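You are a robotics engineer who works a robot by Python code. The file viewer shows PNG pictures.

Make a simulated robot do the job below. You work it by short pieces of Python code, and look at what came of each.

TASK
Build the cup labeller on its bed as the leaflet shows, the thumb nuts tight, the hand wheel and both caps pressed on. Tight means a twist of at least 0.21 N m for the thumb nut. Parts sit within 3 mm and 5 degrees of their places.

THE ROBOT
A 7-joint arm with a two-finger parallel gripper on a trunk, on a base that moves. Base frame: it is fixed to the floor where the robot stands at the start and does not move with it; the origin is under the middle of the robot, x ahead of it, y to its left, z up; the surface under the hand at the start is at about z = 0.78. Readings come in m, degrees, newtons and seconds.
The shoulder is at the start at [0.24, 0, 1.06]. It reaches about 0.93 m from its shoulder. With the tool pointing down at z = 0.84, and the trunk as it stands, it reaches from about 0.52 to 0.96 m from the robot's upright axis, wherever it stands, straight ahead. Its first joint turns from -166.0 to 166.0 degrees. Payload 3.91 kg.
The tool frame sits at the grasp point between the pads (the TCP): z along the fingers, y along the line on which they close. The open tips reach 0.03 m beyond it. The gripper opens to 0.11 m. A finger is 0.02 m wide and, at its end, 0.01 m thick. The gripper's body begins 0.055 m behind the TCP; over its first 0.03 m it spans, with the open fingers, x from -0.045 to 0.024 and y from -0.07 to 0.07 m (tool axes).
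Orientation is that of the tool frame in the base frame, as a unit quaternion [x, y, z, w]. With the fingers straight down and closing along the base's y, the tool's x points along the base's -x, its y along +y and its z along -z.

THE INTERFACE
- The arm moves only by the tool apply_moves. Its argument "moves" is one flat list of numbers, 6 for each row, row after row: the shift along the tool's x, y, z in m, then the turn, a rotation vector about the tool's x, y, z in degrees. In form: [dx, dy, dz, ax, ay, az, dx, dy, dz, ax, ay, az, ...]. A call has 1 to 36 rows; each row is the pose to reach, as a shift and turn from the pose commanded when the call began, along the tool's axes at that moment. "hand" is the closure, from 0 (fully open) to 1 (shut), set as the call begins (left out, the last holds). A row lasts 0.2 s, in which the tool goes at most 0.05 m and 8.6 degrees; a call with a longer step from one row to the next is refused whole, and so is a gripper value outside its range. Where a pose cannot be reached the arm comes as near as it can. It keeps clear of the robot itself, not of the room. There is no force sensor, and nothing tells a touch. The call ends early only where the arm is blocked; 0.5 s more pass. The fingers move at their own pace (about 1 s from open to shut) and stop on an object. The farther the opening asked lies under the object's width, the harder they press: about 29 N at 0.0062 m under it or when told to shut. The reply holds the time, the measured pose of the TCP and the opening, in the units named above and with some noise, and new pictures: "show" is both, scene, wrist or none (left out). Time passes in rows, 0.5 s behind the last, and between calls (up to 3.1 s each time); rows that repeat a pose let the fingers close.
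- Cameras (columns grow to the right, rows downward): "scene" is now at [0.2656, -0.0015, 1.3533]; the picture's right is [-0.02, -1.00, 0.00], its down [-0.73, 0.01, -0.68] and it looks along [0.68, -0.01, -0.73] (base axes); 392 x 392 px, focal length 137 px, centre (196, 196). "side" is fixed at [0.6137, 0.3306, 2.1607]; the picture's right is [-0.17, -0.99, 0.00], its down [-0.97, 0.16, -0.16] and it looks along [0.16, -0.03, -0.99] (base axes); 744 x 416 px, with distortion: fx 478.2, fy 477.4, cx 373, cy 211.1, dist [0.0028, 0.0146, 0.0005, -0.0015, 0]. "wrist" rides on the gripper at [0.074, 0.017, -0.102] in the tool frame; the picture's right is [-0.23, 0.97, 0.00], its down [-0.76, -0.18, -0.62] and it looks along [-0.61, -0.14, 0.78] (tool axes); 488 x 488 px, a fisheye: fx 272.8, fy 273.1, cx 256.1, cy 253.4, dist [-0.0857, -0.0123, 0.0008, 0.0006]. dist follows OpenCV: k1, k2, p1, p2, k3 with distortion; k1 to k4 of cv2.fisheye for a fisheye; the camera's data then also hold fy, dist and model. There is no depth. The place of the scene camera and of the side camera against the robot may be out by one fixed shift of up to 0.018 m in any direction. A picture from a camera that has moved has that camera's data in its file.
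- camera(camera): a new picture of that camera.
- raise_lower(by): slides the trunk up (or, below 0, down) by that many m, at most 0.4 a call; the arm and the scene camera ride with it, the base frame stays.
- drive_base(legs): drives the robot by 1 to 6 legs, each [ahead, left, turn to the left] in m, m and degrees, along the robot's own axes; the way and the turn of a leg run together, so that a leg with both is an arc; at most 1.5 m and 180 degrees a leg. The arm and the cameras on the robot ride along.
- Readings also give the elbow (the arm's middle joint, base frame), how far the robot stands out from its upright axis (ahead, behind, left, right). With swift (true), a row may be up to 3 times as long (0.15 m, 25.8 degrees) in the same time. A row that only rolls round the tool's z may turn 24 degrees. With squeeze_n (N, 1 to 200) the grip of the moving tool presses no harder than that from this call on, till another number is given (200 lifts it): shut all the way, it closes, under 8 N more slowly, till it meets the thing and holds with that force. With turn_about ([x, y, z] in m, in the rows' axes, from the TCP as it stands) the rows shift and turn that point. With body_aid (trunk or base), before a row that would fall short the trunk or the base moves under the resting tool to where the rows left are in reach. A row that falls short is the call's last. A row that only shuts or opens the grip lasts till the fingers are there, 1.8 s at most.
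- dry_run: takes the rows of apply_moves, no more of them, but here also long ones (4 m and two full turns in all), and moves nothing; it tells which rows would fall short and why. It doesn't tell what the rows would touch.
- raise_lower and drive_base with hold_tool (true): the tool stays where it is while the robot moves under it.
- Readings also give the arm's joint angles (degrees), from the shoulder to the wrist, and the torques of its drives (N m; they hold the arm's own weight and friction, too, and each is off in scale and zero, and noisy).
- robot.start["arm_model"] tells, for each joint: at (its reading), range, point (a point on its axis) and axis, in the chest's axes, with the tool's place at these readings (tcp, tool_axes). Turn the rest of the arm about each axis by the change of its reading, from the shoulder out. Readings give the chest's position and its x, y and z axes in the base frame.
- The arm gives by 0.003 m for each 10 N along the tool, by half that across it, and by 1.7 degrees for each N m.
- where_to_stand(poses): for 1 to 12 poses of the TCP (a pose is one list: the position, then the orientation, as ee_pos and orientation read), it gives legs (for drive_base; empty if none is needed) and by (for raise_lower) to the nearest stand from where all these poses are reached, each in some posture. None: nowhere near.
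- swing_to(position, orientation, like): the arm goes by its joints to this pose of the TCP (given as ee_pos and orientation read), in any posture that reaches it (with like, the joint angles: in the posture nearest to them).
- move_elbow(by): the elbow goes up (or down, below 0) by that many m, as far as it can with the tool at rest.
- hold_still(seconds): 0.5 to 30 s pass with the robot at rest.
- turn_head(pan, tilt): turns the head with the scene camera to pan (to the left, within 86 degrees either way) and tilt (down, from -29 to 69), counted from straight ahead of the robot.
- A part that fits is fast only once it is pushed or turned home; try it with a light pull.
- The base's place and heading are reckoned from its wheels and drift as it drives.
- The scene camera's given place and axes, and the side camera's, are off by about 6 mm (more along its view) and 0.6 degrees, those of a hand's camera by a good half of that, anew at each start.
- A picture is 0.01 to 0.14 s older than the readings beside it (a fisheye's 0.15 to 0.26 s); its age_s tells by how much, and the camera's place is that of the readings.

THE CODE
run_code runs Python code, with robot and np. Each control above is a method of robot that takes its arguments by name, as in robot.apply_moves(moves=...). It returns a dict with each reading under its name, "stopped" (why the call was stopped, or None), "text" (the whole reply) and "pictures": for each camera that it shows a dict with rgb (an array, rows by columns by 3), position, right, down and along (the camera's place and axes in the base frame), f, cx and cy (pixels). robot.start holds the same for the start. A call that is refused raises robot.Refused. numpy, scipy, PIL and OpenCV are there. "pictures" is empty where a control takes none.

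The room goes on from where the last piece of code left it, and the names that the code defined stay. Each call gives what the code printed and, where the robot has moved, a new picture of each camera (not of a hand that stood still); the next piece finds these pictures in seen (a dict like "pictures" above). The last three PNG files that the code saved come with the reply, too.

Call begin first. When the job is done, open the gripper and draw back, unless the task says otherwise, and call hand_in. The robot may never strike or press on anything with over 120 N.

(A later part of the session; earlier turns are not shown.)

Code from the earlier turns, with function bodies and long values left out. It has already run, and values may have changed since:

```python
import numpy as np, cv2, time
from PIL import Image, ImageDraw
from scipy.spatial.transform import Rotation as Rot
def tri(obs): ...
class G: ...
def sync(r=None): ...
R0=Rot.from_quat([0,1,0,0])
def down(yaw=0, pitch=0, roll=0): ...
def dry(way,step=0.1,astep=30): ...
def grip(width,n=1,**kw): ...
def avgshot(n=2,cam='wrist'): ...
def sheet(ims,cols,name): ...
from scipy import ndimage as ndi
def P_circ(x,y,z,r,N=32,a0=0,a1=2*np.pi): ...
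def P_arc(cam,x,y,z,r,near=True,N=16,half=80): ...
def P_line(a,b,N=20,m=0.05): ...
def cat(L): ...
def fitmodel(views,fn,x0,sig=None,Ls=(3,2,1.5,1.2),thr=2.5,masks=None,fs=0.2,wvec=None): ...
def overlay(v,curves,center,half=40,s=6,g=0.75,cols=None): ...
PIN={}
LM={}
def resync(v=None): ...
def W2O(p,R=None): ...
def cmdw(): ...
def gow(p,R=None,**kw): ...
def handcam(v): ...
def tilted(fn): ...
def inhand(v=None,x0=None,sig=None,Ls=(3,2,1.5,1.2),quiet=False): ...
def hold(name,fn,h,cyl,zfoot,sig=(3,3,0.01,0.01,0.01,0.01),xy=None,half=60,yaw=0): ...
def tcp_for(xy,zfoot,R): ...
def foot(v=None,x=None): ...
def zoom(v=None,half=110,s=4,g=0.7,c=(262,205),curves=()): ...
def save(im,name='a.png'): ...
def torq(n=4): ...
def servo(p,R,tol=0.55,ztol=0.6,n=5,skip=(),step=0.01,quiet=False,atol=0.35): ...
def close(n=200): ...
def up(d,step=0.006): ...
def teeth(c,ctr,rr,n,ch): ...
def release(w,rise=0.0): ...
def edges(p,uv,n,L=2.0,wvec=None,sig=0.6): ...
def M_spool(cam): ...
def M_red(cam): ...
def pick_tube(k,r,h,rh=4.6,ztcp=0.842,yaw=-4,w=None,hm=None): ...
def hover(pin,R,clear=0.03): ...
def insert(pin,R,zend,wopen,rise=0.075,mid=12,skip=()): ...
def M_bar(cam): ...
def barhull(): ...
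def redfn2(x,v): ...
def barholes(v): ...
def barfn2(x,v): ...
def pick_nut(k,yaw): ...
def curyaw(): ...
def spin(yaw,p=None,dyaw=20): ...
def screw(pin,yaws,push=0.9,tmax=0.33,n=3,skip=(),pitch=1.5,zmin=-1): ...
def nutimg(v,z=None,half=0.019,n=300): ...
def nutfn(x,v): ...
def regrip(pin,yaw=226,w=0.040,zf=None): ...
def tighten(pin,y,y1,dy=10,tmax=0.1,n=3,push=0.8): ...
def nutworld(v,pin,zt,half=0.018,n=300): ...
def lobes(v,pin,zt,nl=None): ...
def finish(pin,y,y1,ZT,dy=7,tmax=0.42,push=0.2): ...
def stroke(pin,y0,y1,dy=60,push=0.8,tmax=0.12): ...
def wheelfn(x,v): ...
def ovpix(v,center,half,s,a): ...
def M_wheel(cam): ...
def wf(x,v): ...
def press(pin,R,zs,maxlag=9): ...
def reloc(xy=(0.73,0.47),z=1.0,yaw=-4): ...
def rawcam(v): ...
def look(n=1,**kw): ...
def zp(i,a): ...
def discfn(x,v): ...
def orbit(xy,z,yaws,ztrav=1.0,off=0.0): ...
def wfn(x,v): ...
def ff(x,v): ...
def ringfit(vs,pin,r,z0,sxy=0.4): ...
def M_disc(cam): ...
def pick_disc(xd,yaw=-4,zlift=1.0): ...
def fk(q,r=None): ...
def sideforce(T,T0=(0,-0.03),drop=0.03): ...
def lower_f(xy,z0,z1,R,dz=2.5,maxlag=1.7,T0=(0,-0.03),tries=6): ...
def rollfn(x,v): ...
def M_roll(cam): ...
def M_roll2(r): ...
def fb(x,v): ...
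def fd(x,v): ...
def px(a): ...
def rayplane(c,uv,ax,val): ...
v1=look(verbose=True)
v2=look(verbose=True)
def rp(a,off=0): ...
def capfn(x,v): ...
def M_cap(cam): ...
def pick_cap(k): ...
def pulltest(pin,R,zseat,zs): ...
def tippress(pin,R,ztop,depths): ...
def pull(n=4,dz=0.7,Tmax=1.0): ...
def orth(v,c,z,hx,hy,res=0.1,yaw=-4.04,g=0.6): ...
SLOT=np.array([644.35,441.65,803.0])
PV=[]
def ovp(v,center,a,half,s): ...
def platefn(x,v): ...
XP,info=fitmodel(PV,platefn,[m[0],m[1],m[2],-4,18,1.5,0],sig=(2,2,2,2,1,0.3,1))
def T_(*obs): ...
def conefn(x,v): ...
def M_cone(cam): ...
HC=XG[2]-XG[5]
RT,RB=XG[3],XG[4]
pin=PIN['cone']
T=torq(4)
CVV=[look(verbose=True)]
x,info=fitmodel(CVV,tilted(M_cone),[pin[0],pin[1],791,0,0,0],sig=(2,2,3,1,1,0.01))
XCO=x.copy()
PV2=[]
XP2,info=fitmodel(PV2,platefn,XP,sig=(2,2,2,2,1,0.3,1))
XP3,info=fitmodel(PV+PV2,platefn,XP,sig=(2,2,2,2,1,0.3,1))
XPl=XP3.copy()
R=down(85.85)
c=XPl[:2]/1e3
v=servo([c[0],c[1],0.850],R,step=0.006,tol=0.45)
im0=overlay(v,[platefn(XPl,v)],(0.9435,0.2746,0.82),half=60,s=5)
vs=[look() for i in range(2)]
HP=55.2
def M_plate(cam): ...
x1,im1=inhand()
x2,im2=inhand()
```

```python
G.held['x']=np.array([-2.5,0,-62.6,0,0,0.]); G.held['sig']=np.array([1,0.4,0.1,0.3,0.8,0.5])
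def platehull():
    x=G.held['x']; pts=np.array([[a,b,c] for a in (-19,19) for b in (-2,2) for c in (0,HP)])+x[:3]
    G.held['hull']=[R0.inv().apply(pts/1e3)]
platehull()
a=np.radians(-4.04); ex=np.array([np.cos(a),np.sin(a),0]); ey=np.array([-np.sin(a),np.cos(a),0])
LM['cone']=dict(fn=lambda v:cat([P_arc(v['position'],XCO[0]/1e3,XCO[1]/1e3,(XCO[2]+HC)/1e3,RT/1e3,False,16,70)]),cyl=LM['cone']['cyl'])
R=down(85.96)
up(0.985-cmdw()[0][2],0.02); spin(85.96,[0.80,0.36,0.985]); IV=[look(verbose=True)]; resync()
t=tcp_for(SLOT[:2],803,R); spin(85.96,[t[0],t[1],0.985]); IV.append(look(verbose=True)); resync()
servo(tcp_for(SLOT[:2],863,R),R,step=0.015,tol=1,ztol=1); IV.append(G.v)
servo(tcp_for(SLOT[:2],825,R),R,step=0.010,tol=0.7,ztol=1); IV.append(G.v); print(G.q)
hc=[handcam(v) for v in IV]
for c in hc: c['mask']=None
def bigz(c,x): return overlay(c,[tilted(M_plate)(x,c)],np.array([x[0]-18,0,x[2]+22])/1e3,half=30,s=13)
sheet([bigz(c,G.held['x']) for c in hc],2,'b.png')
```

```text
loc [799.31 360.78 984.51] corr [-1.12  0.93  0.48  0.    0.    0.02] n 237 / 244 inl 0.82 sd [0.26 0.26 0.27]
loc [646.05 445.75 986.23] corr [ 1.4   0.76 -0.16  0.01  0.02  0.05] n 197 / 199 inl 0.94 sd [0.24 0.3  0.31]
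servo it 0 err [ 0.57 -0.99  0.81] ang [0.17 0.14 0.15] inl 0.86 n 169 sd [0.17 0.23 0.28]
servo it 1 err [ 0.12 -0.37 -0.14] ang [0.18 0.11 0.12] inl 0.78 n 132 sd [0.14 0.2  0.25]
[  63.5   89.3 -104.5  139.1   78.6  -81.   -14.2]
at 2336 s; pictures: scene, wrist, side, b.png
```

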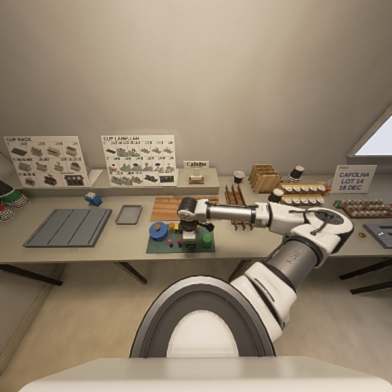

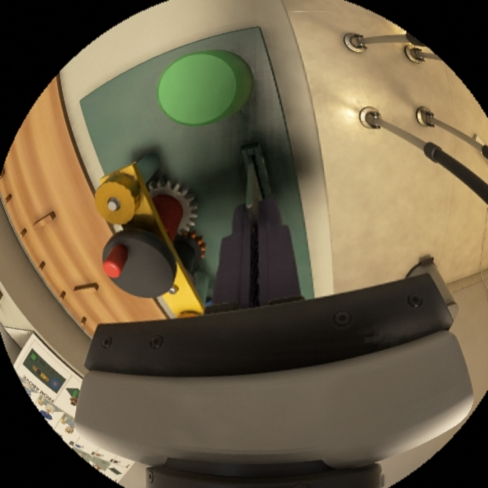

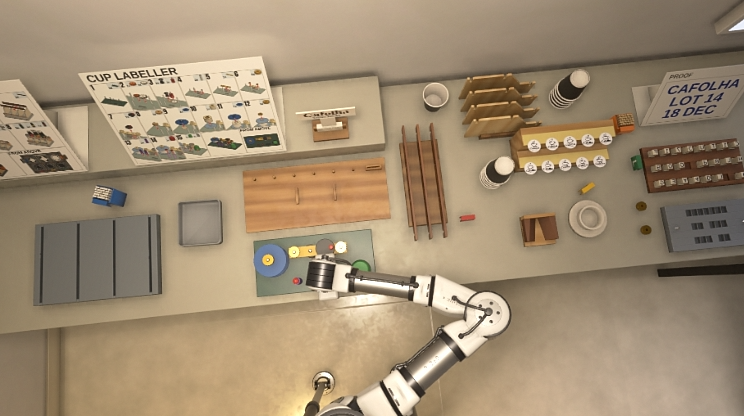

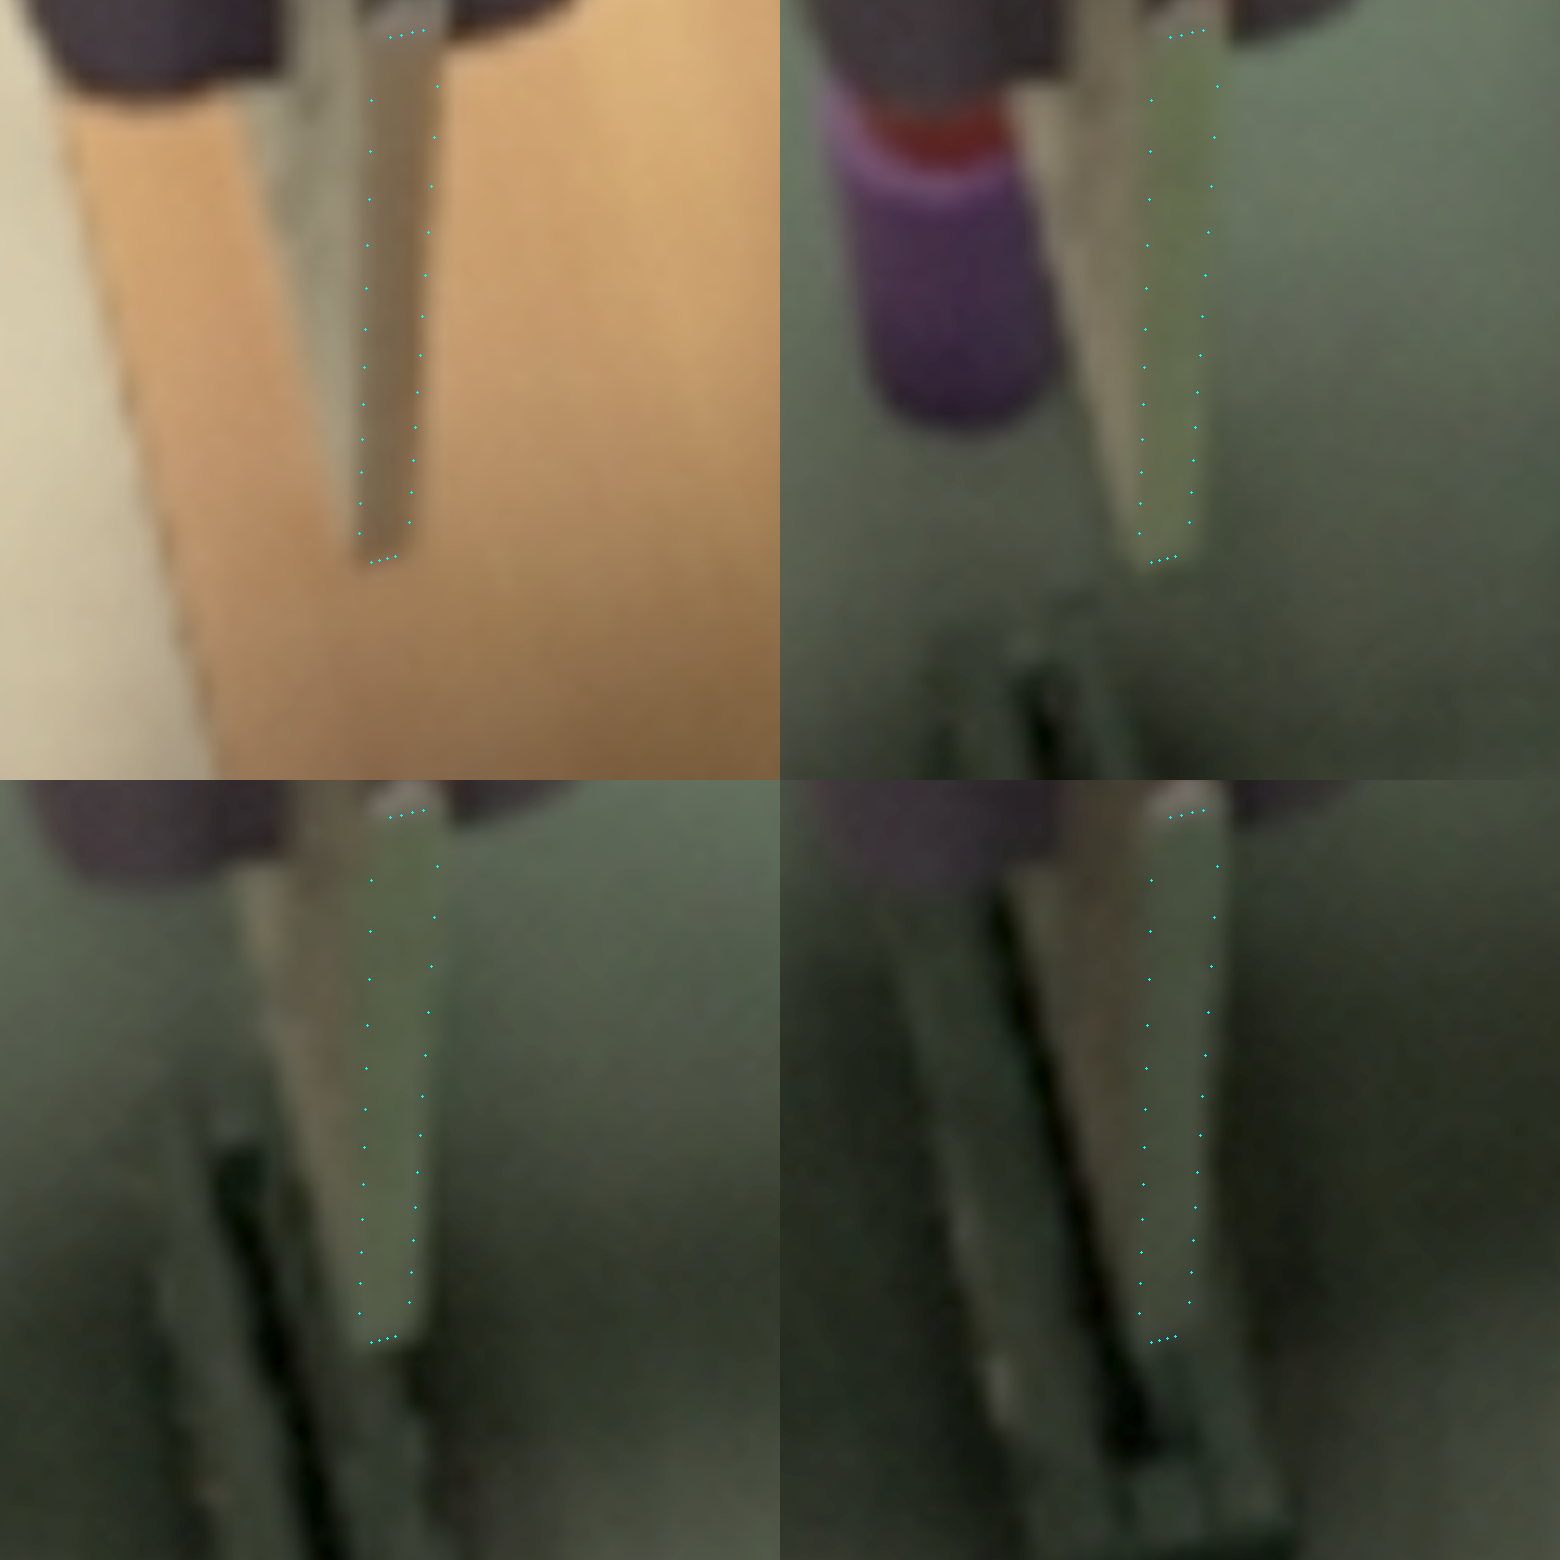

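```python
G.held['x'][0]=-2.6; platehull()
def slotcurve():
    S=SLOT/1e3; P_=lambda a,b:S+ex*a/1e3+ey*b/1e3
    return cat([P_line(P_(s*2.15,-18.8),P_(s*2.15,18.8),14) for s in (-1,1)]+[P_line(P_(-2.15,s*18.8),P_(2.15,s*18.8),4,0.1) for s in (-1,1)]+[P_line(P_(s*6.6,-23.6),P_(s*6.6,23.6),14) for s in (-1,1)])
def slotim(v): return overlay(v,[slotcurve()],(SLOT-ey*8)/1e3,half=25,s=12,g=0.5)
servo(tcp_for(SLOT[:2],805.5,R),R,step=0.005,tol=0.35,n=7,atol=0.4); T=torq(3); print(foot().round(2),T.round(2))
ims=[slotim(G.v)]
for z in (804,802.5,801,799):
    t=tcp_for(SLOT[:2],z,R); gow(t,R,step=0.002); v=look(); e=(v['tcp']-t)*1e3; T2=torq(2); x,im=inhand(quiet=True); ims.append(slotim(v))
    print('cmd',z,'foot',foot().round(2),'lag',e.round(2),'F',sideforce(T2,tuple(T[4:6]),0.06).round(1),'dT3 %.2f'%(T2[2]-T[2]),'inhand',x[:5].round(2),'inl %.2f'%v['fit']['inl'],G.w)
    if e[2]>1.3 or T2[2]-T[2]<-1.0: break
sheet(ims,3,'b.png')
```

```text
servo it 7 err [ 0.1  -0.1  -0.04] ang [0.16 0.1  0.09] inl 0.80 n 104 sd [0.13 0.19 0.26]
[644.35 441.72 805.46] [ 0.44 11.67  7.36  1.87 -0.04 -0.01 -0.09]
cmd 804 foot [644.36 441.79 804.29] lag [ 0.11 -0.04  0.3 ] F [0.1 0.1] dT3 -0.04 inhand [ -3.08  -0.01 -62.6    0.    -0.05] inl 0.79 0.0018
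cmd 802.5 foot [644.28 441.7  802.23] lag [-0.04 -0.06 -0.26] F [0.2 0.1] dT3 0.25 inhand [ -0.37  -0.72 -62.6   -0.01   0.  ] inl 0.77 0.0018
cmd 801 foot [644.25 441.68 801.02] lag [-0.08 -0.07  0.02] F [0.  0.1] dT3 0.14 inhand [  0.75  -1.24 -62.6   -0.    -0.  ] inl 0.77 0.0018
cmd 799 foot [644.23 441.54 798.28] lag [-0.07 -0.26 -0.71] F [0.1 0.1] dT3 0.01 inhand [ -1.55  -0.55 -62.6    0.02  -0.05] inl 0.80 0.0018
at 2354 s; pictures: scene, wrist, side, b.png
```

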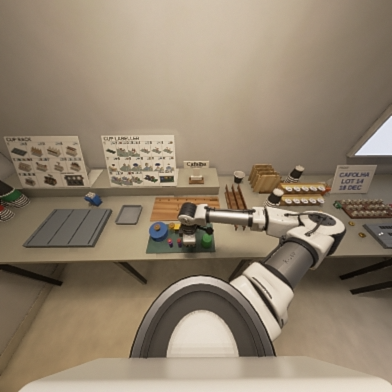

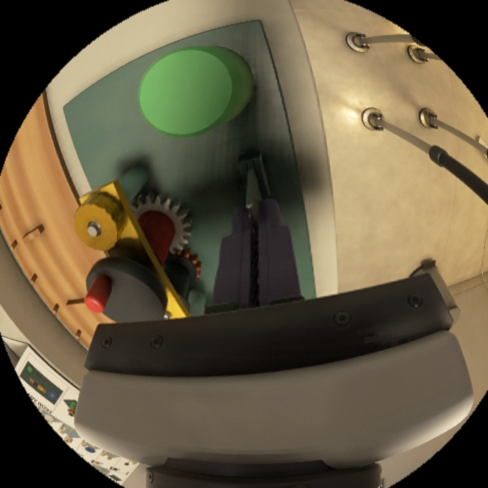

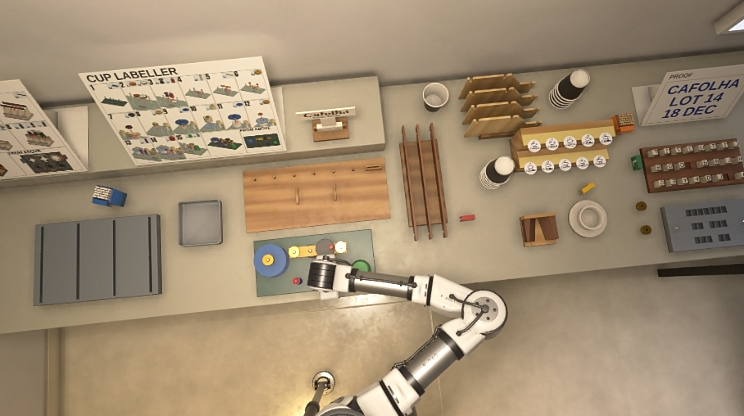

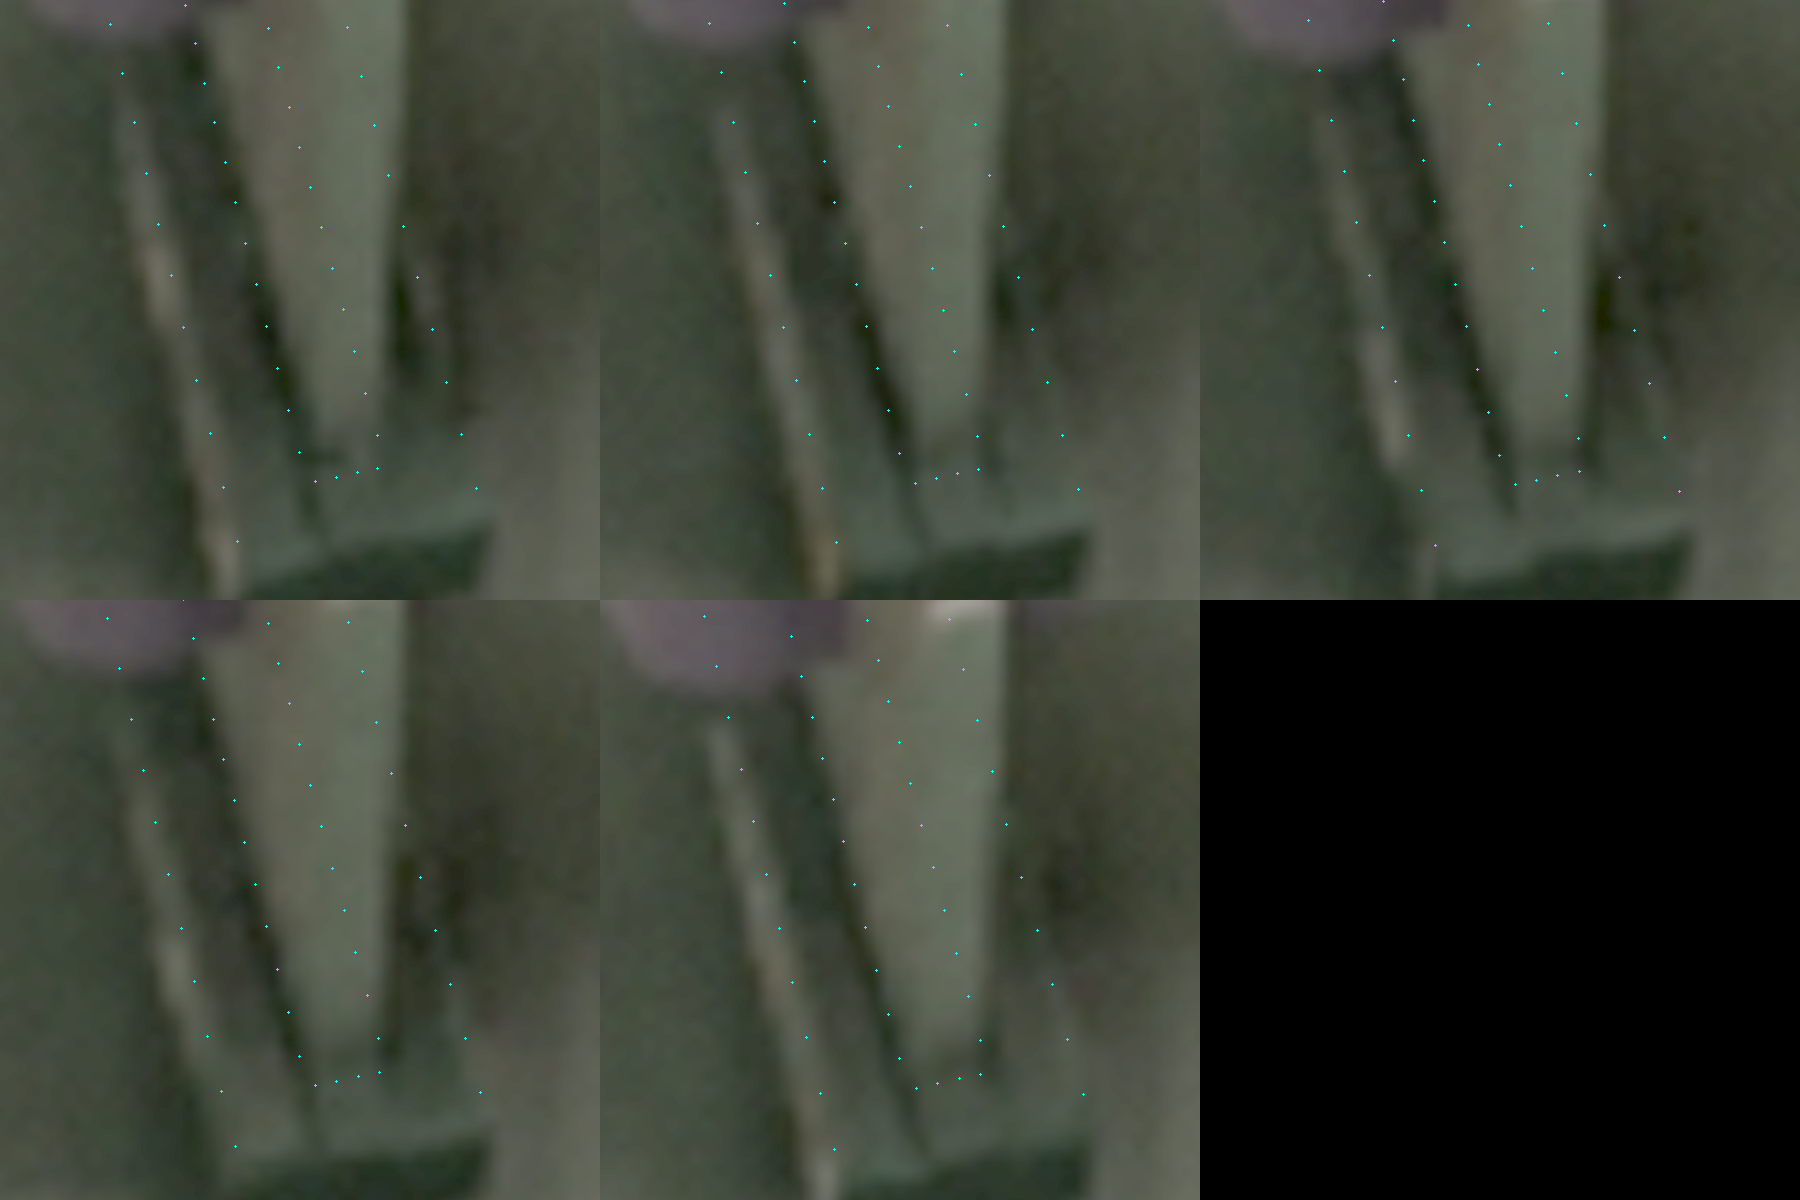

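```python
for z in (796.5,794,792.3,791,790,789):
    t=tcp_for(SLOT[:2],z,R); gow(t,R,step=0.002); v=look(); e=(v['tcp']-t)*1e3; T2=torq(3)
    print('cmd',z,'foot',foot().round(2),'lag',e.round(2),'F',sideforce(T2,tuple(T[4:6]),0.06).round(1),'dT3 %.2f'%(T2[2]-T[2]),'inl %.2f'%v['fit']['inl'],G.w)
    if e[2]>1.5 or T2[2]-T[2]<-0.8: break
im0=zoom(half=100,s=3)
if foot()[2]<792.2:
    release(0.016); look(verbose=True); resync(); up(0.035,0.008); up(0.05,0.015); look(verbose=True)
sheet([im0,zoom(half=100,s=3)],2,'b.png')
```

```text
cmd 796.5 foot [644.33 441.43 796.06] lag [ 0.05 -0.5  -0.42] F [0.1 0.1] dT3 -0.06 inl 0.82 0.0018
cmd 794 foot [644.3  441.41 793.38] lag [-0.04 -0.36 -0.61] F [0.1 0.2] dT3 -0.29 inl 0.85 0.0018
cmd 792.3 foot [644.24 441.29 791.83] lag [-0.08 -0.59 -0.46] F [0.2 0.1] dT3 -0.24 inl 0.79 0.0018
cmd 791 foot [644.24 441.33 791.78] lag [-0.12 -0.6   0.79] F [ 0.2 -0.1] dT3 -1.08 inl 0.80 0.0018
loc [644.51 443.71 852.53] corr [ 0.15  0.57  0.39  0.01 -0.02  0.02] n 87 / 115 inl 0.69 sd [0.14 0.16 0.27]
loc [644.88 443.37 938.2 ] corr [ 0.35  0.63  1.92 -0.    0.03  0.05] n 163 / 164 inl 0.85 sd [0.18 0.24 0.29]
at 2370 s; pictures: scene, wrist, side, b.png
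```

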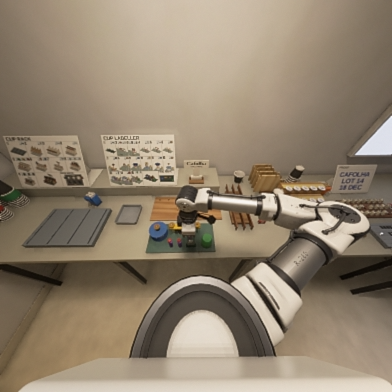

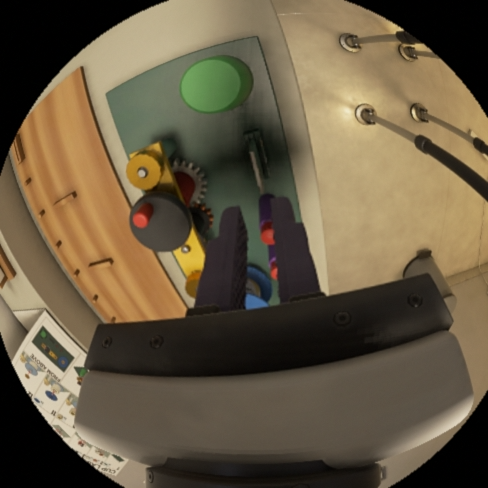

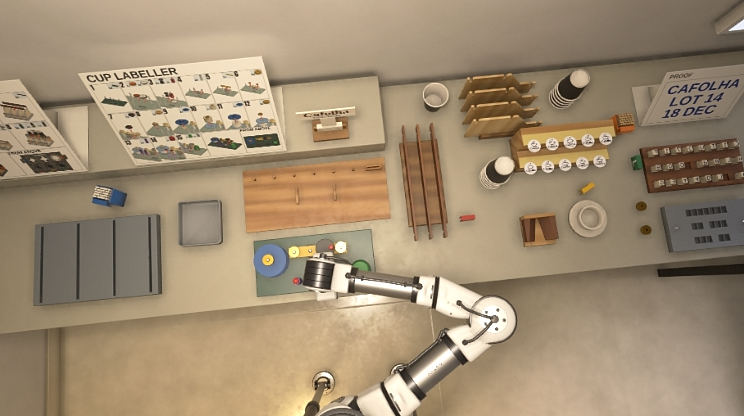

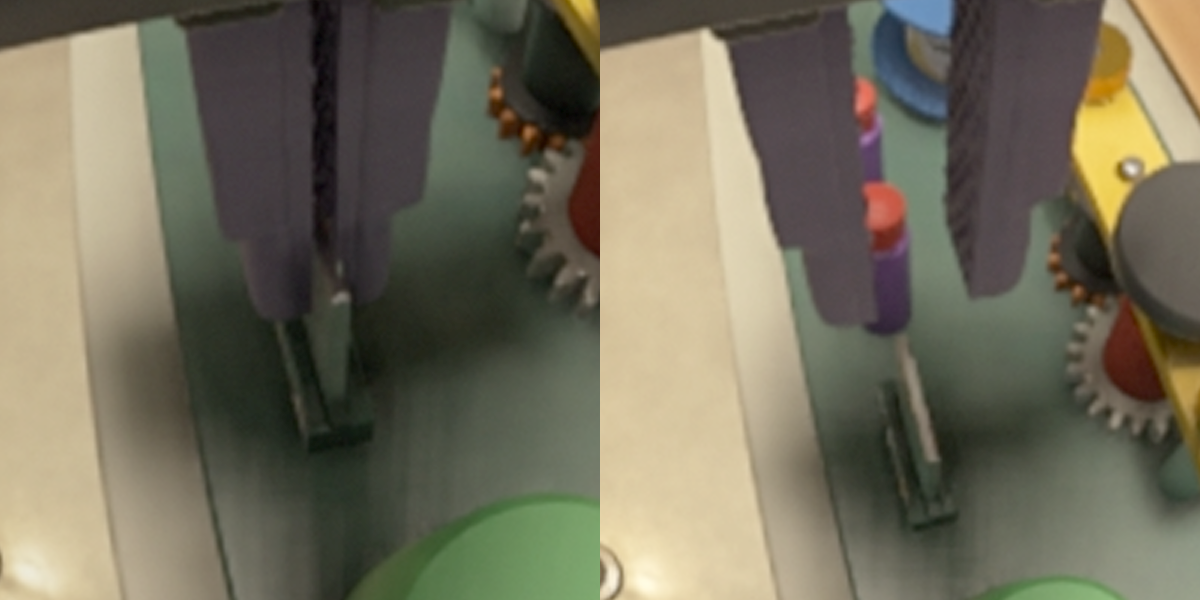

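```python
up(0.96-cmdw()[0][2],0.012); grip(0.10); FV=[]
for y,c in ((140,(0.66,0.45)),(190,(0.66,0.47)),(40,(0.66,0.46)),(-4,(0.66,0.47)),(-60,(0.66,0.45))):
    spin(y,[c[0],c[1],0.96]); FV.append(look(verbose=True))
XF,info=fitmodel(FV,platefn,[644.35,441.65,846.5,-4.04,18.2,1.3,0],sig=(2,2,2,2,0.3,0.2,2)); print('plate',XF.round(2),info['inl'])
for k in ('f1','f2'):
    p=PIN[k]; x,info=fitmodel(FV,tilted(M_cap),[p[0],p[1],842,0,0,0],sig=(1,1,2,1,1,0.01)); print('cap',k,x.round(2),info['inl'])
sheet([overlay(v,[platefn(XF,v)],(0.67,0.47,0.82),half=150,s=2) for v in FV],3,'b.png')
```

```text
loc [659.69 451.39 960.22] corr [-0.51  0.29 -0.31 -0.01  0.04  0.1 ] n 262 / 271 inl 0.88 sd [0.2  0.24 0.23]
loc [659.16 470.64 960.5 ] corr [-0.41  0.36  0.25  0.03  0.03  0.01] n 259 / 271 inl 0.80 sd [0.21 0.25 0.22]
loc [660.03 461.19 960.77] corr [ 0.52  1.37  0.17  0.01 -0.01 -0.01] n 196 / 203 inl 0.85 sd [0.2  0.28 0.26]
loc [659.91 470.81 961.06] corr [ 0.31  0.75 -0.11  0.01  0.   -0.03] n 186 / 197 inl 0.72 sd [0.23 0.24 0.24]
loc [660.24 451.39 960.35] corr [ 0.38 -0.02  0.29  0.01  0.03  0.02] n 191 / 199 inl 0.79 sd [0.2  0.31 0.25]
plate [645.37 441.   846.43  -4.58  18.28   0.02   0.23] 0.7224669603524229
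cap f1 [653.31 539.16 842.33  -0.88   0.22  -0.  ] 0.6335877862595419
cap f2 [649.93 495.77 842.54  -1.79   0.13   0.  ] 0.5984848484848485
at 2387 s; pictures: scene, wrist, side, b.png
```

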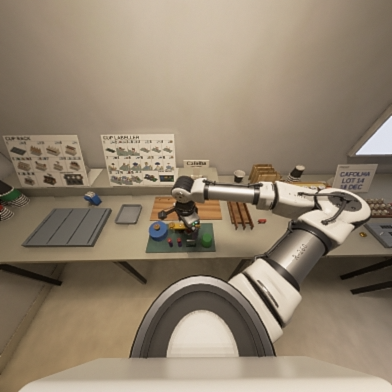

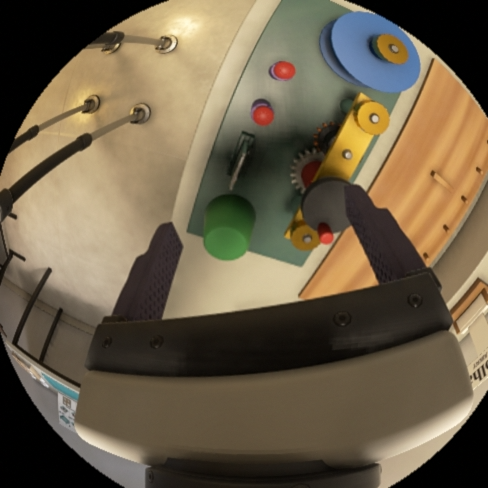

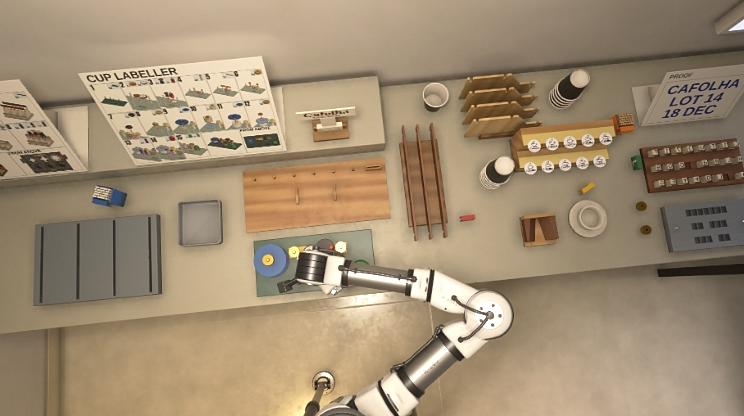

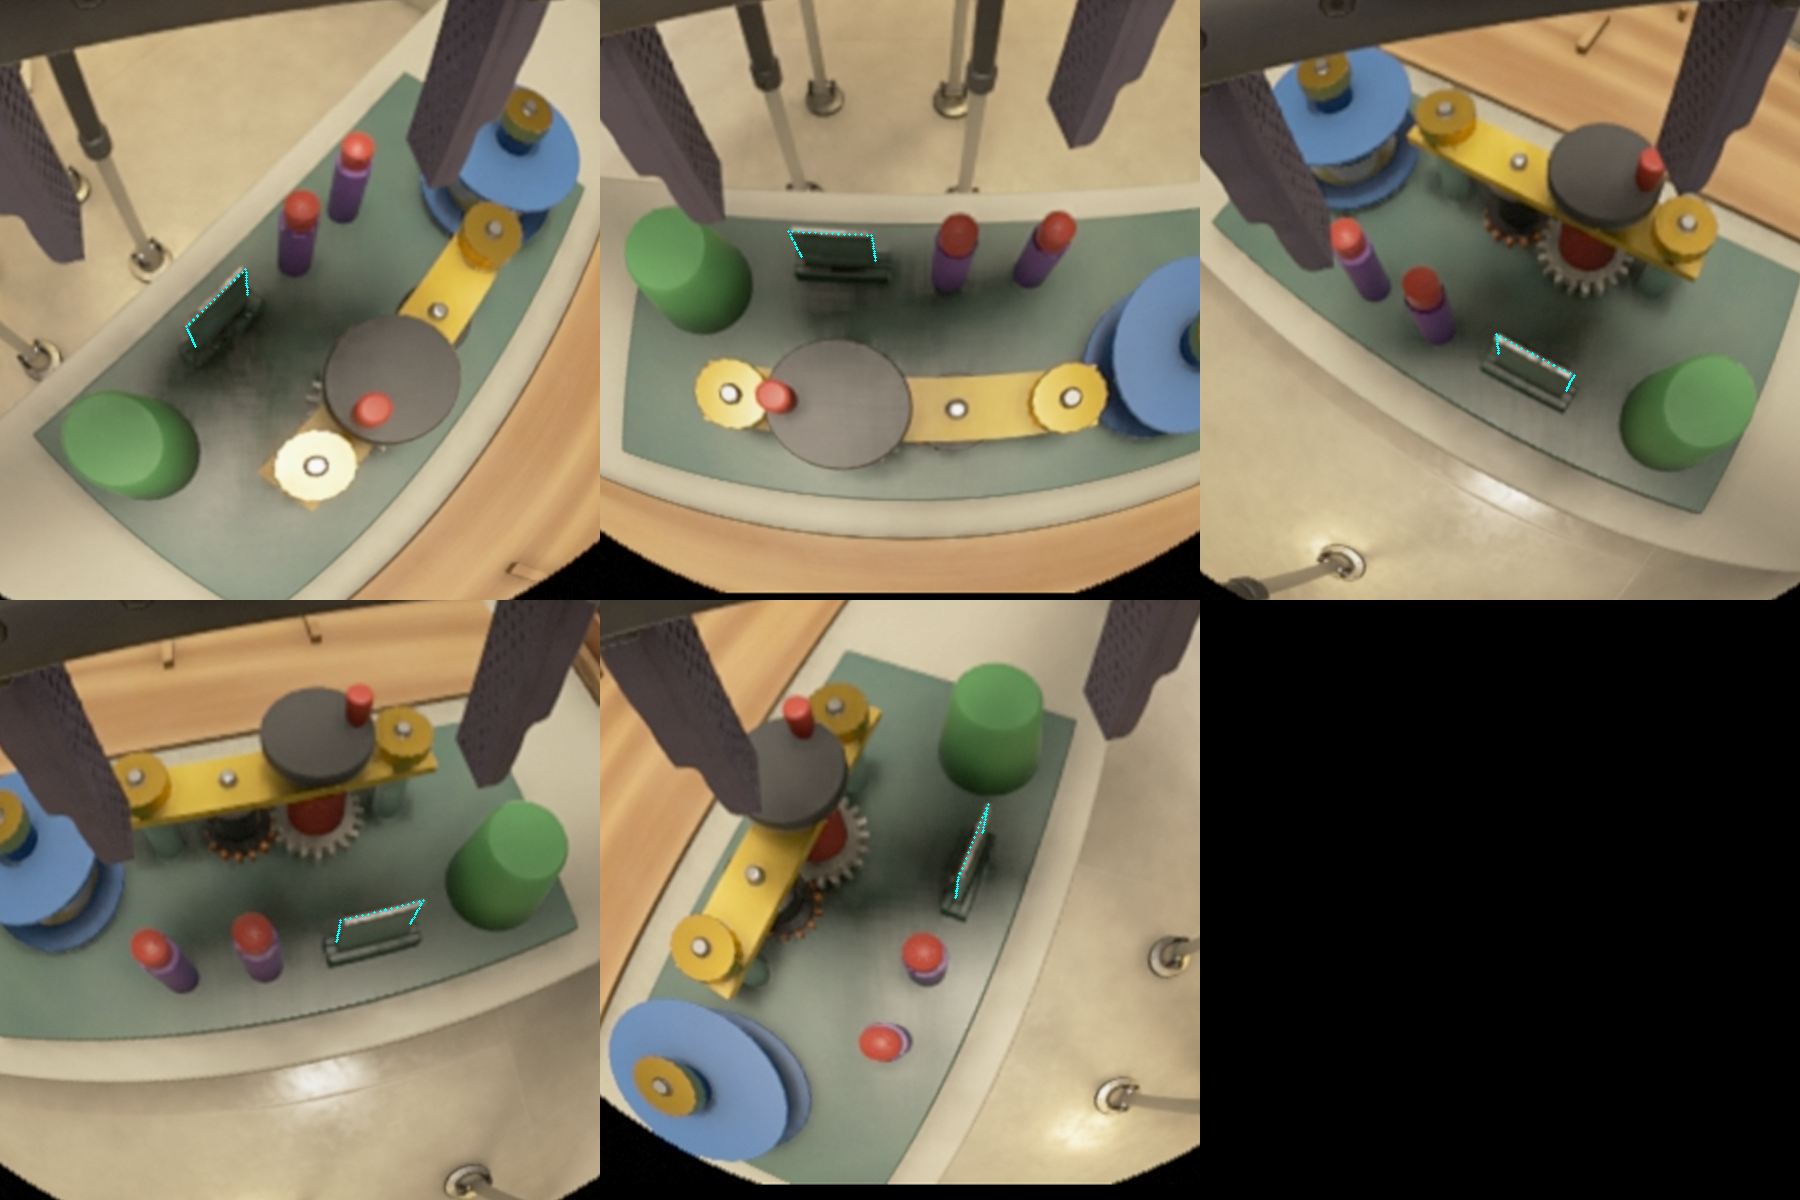

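```python
up(1.0-cmdw()[0][2],0.015); spin(-4,[0.80,0.56,1.0]); look(); resync(); grip(0.11)
Rp=Rot.from_rotvec(-25*ey,degrees=True)*down(-4)
print(dry([W2O([0.90,0.60,0.99],Rp),W2O([0.95,0.62,0.96],Rp)]))
gow([0.90,0.60,0.99],Rp,step=0.02); gow([0.95,0.62,0.96],Rp,step=0.015)
LF=[rawcam(avgshot(3))]
gow([0.945,0.55,0.96],Rp,step=0.015); LF.append(rawcam(avgshot(3)))
gow([0.85,0.55,1.02],Rp,step=0.02); gow([0.80,0.52,1.03],down(-4),step=0.02)
sheet([zoom(v,half=130,s=3.5,c=(256,235),g=1.0) for v in LF],2,'b.png')
```

```text
every row is in reach
at 2399 s; pictures: scene, wrist, side, b.png
```

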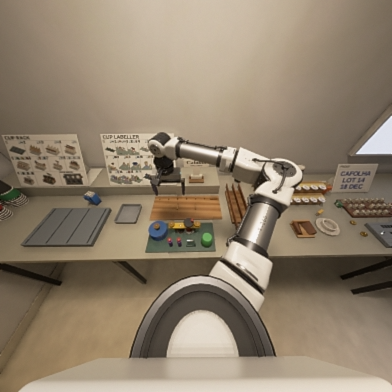

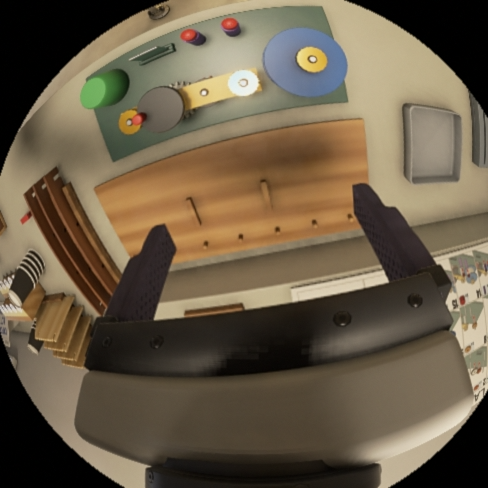

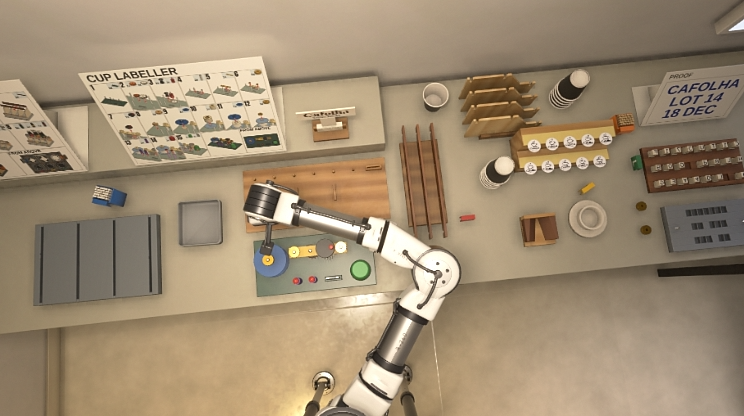

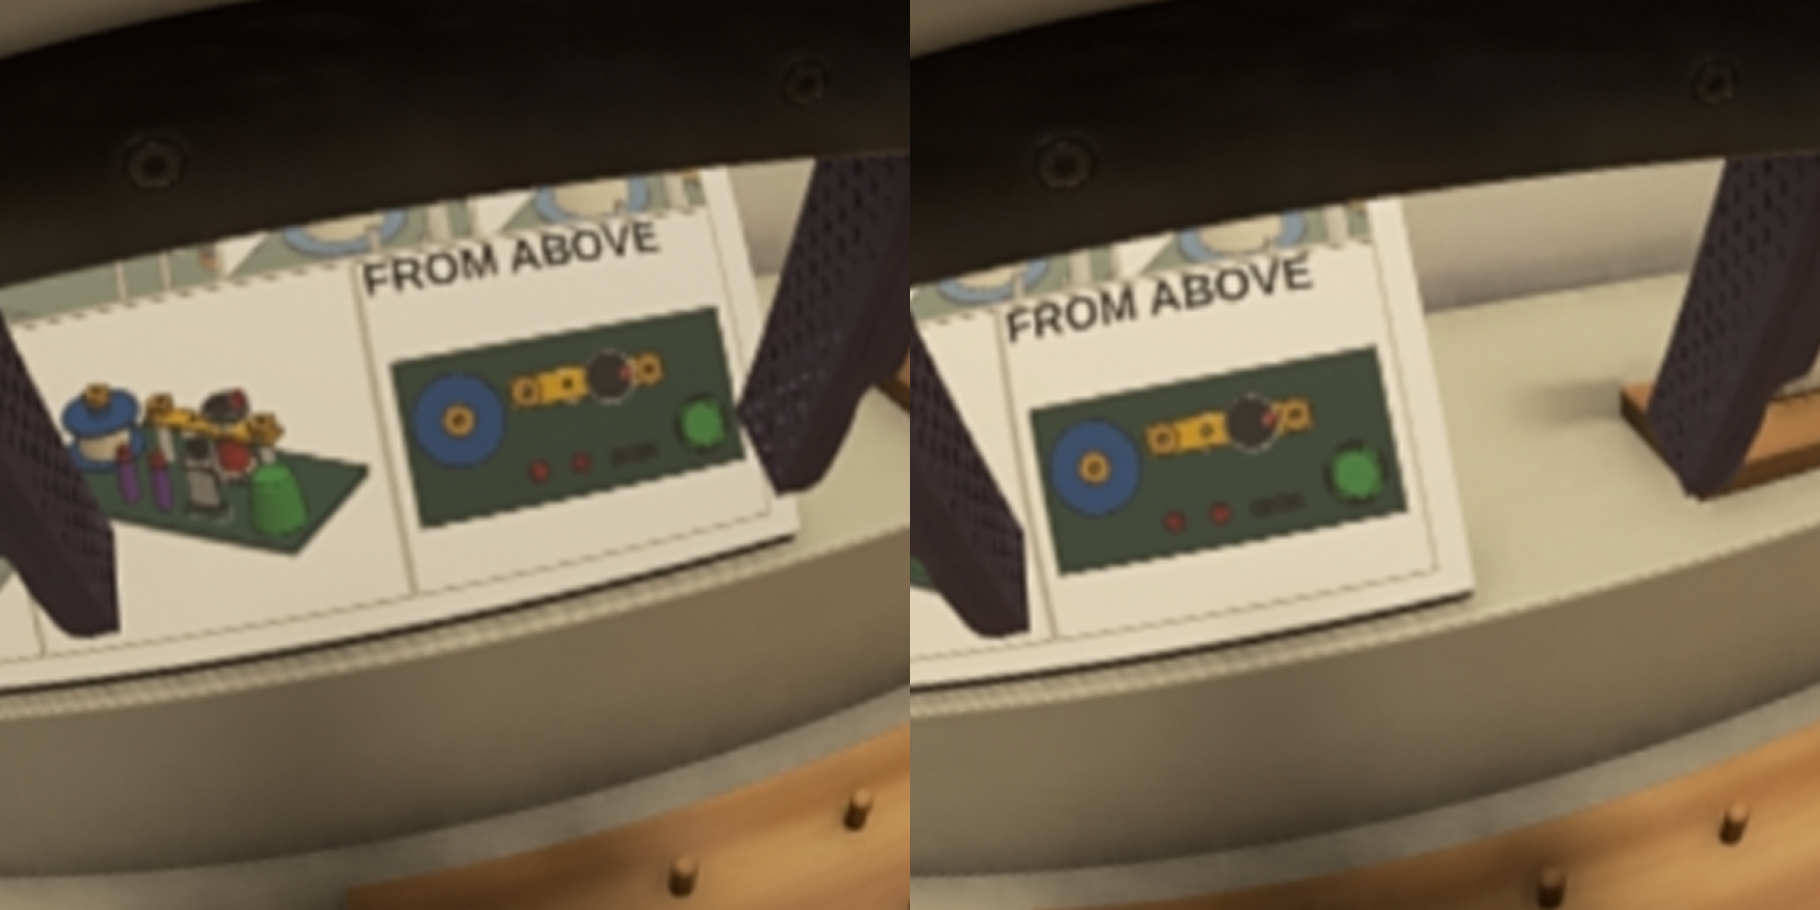

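```python
spin(-4,[0.72,0.47,1.06]); vF=look(verbose=True)
spin(-4,[0.68,0.47,1.12])
r=robot.drive_base(legs=[[-0.28,0,0]]); print(r['stopped'],r['ee_pos'],r['width']); sync(r)
robot.hold_still(seconds=2)
now=np.mean([robot.camera(camera='side')['pictures']['side']['rgb'].astype(float) for i in range(3)],0)
st=robot.start['pictures']['side']['rgb'].astype(float)
d=np.abs(ndi.gaussian_filter(now*st[:300].mean()/now[:300].mean()-st,(0.8,0.8,0))).max(2)
big=lambda a:np.asarray(Image.fromarray(np.clip(a,0,255).astype(np.uint8)[30:330]).resize((1488,600),Image.BICUBIC))
save(np.vstack([big(st),big(now),big(np.repeat(d[...,None]*4,3,2))]),'b.png')
save(orth(vF,(695,492),820,110,200,res=0.3,g=0.8),'c.png')
```

```text
loc [ 719.9   470.35 1059.62] corr [ 0.17  0.29  0.69  0.02 -0.02 -0.04] n 262 / 272 inl 0.86 sd [0.33 0.37 0.28]
None [0.3982, 0.4783, 1.1206] 0.1095
at 2406 s; pictures: scene, wrist, side, b.png, c.png
```

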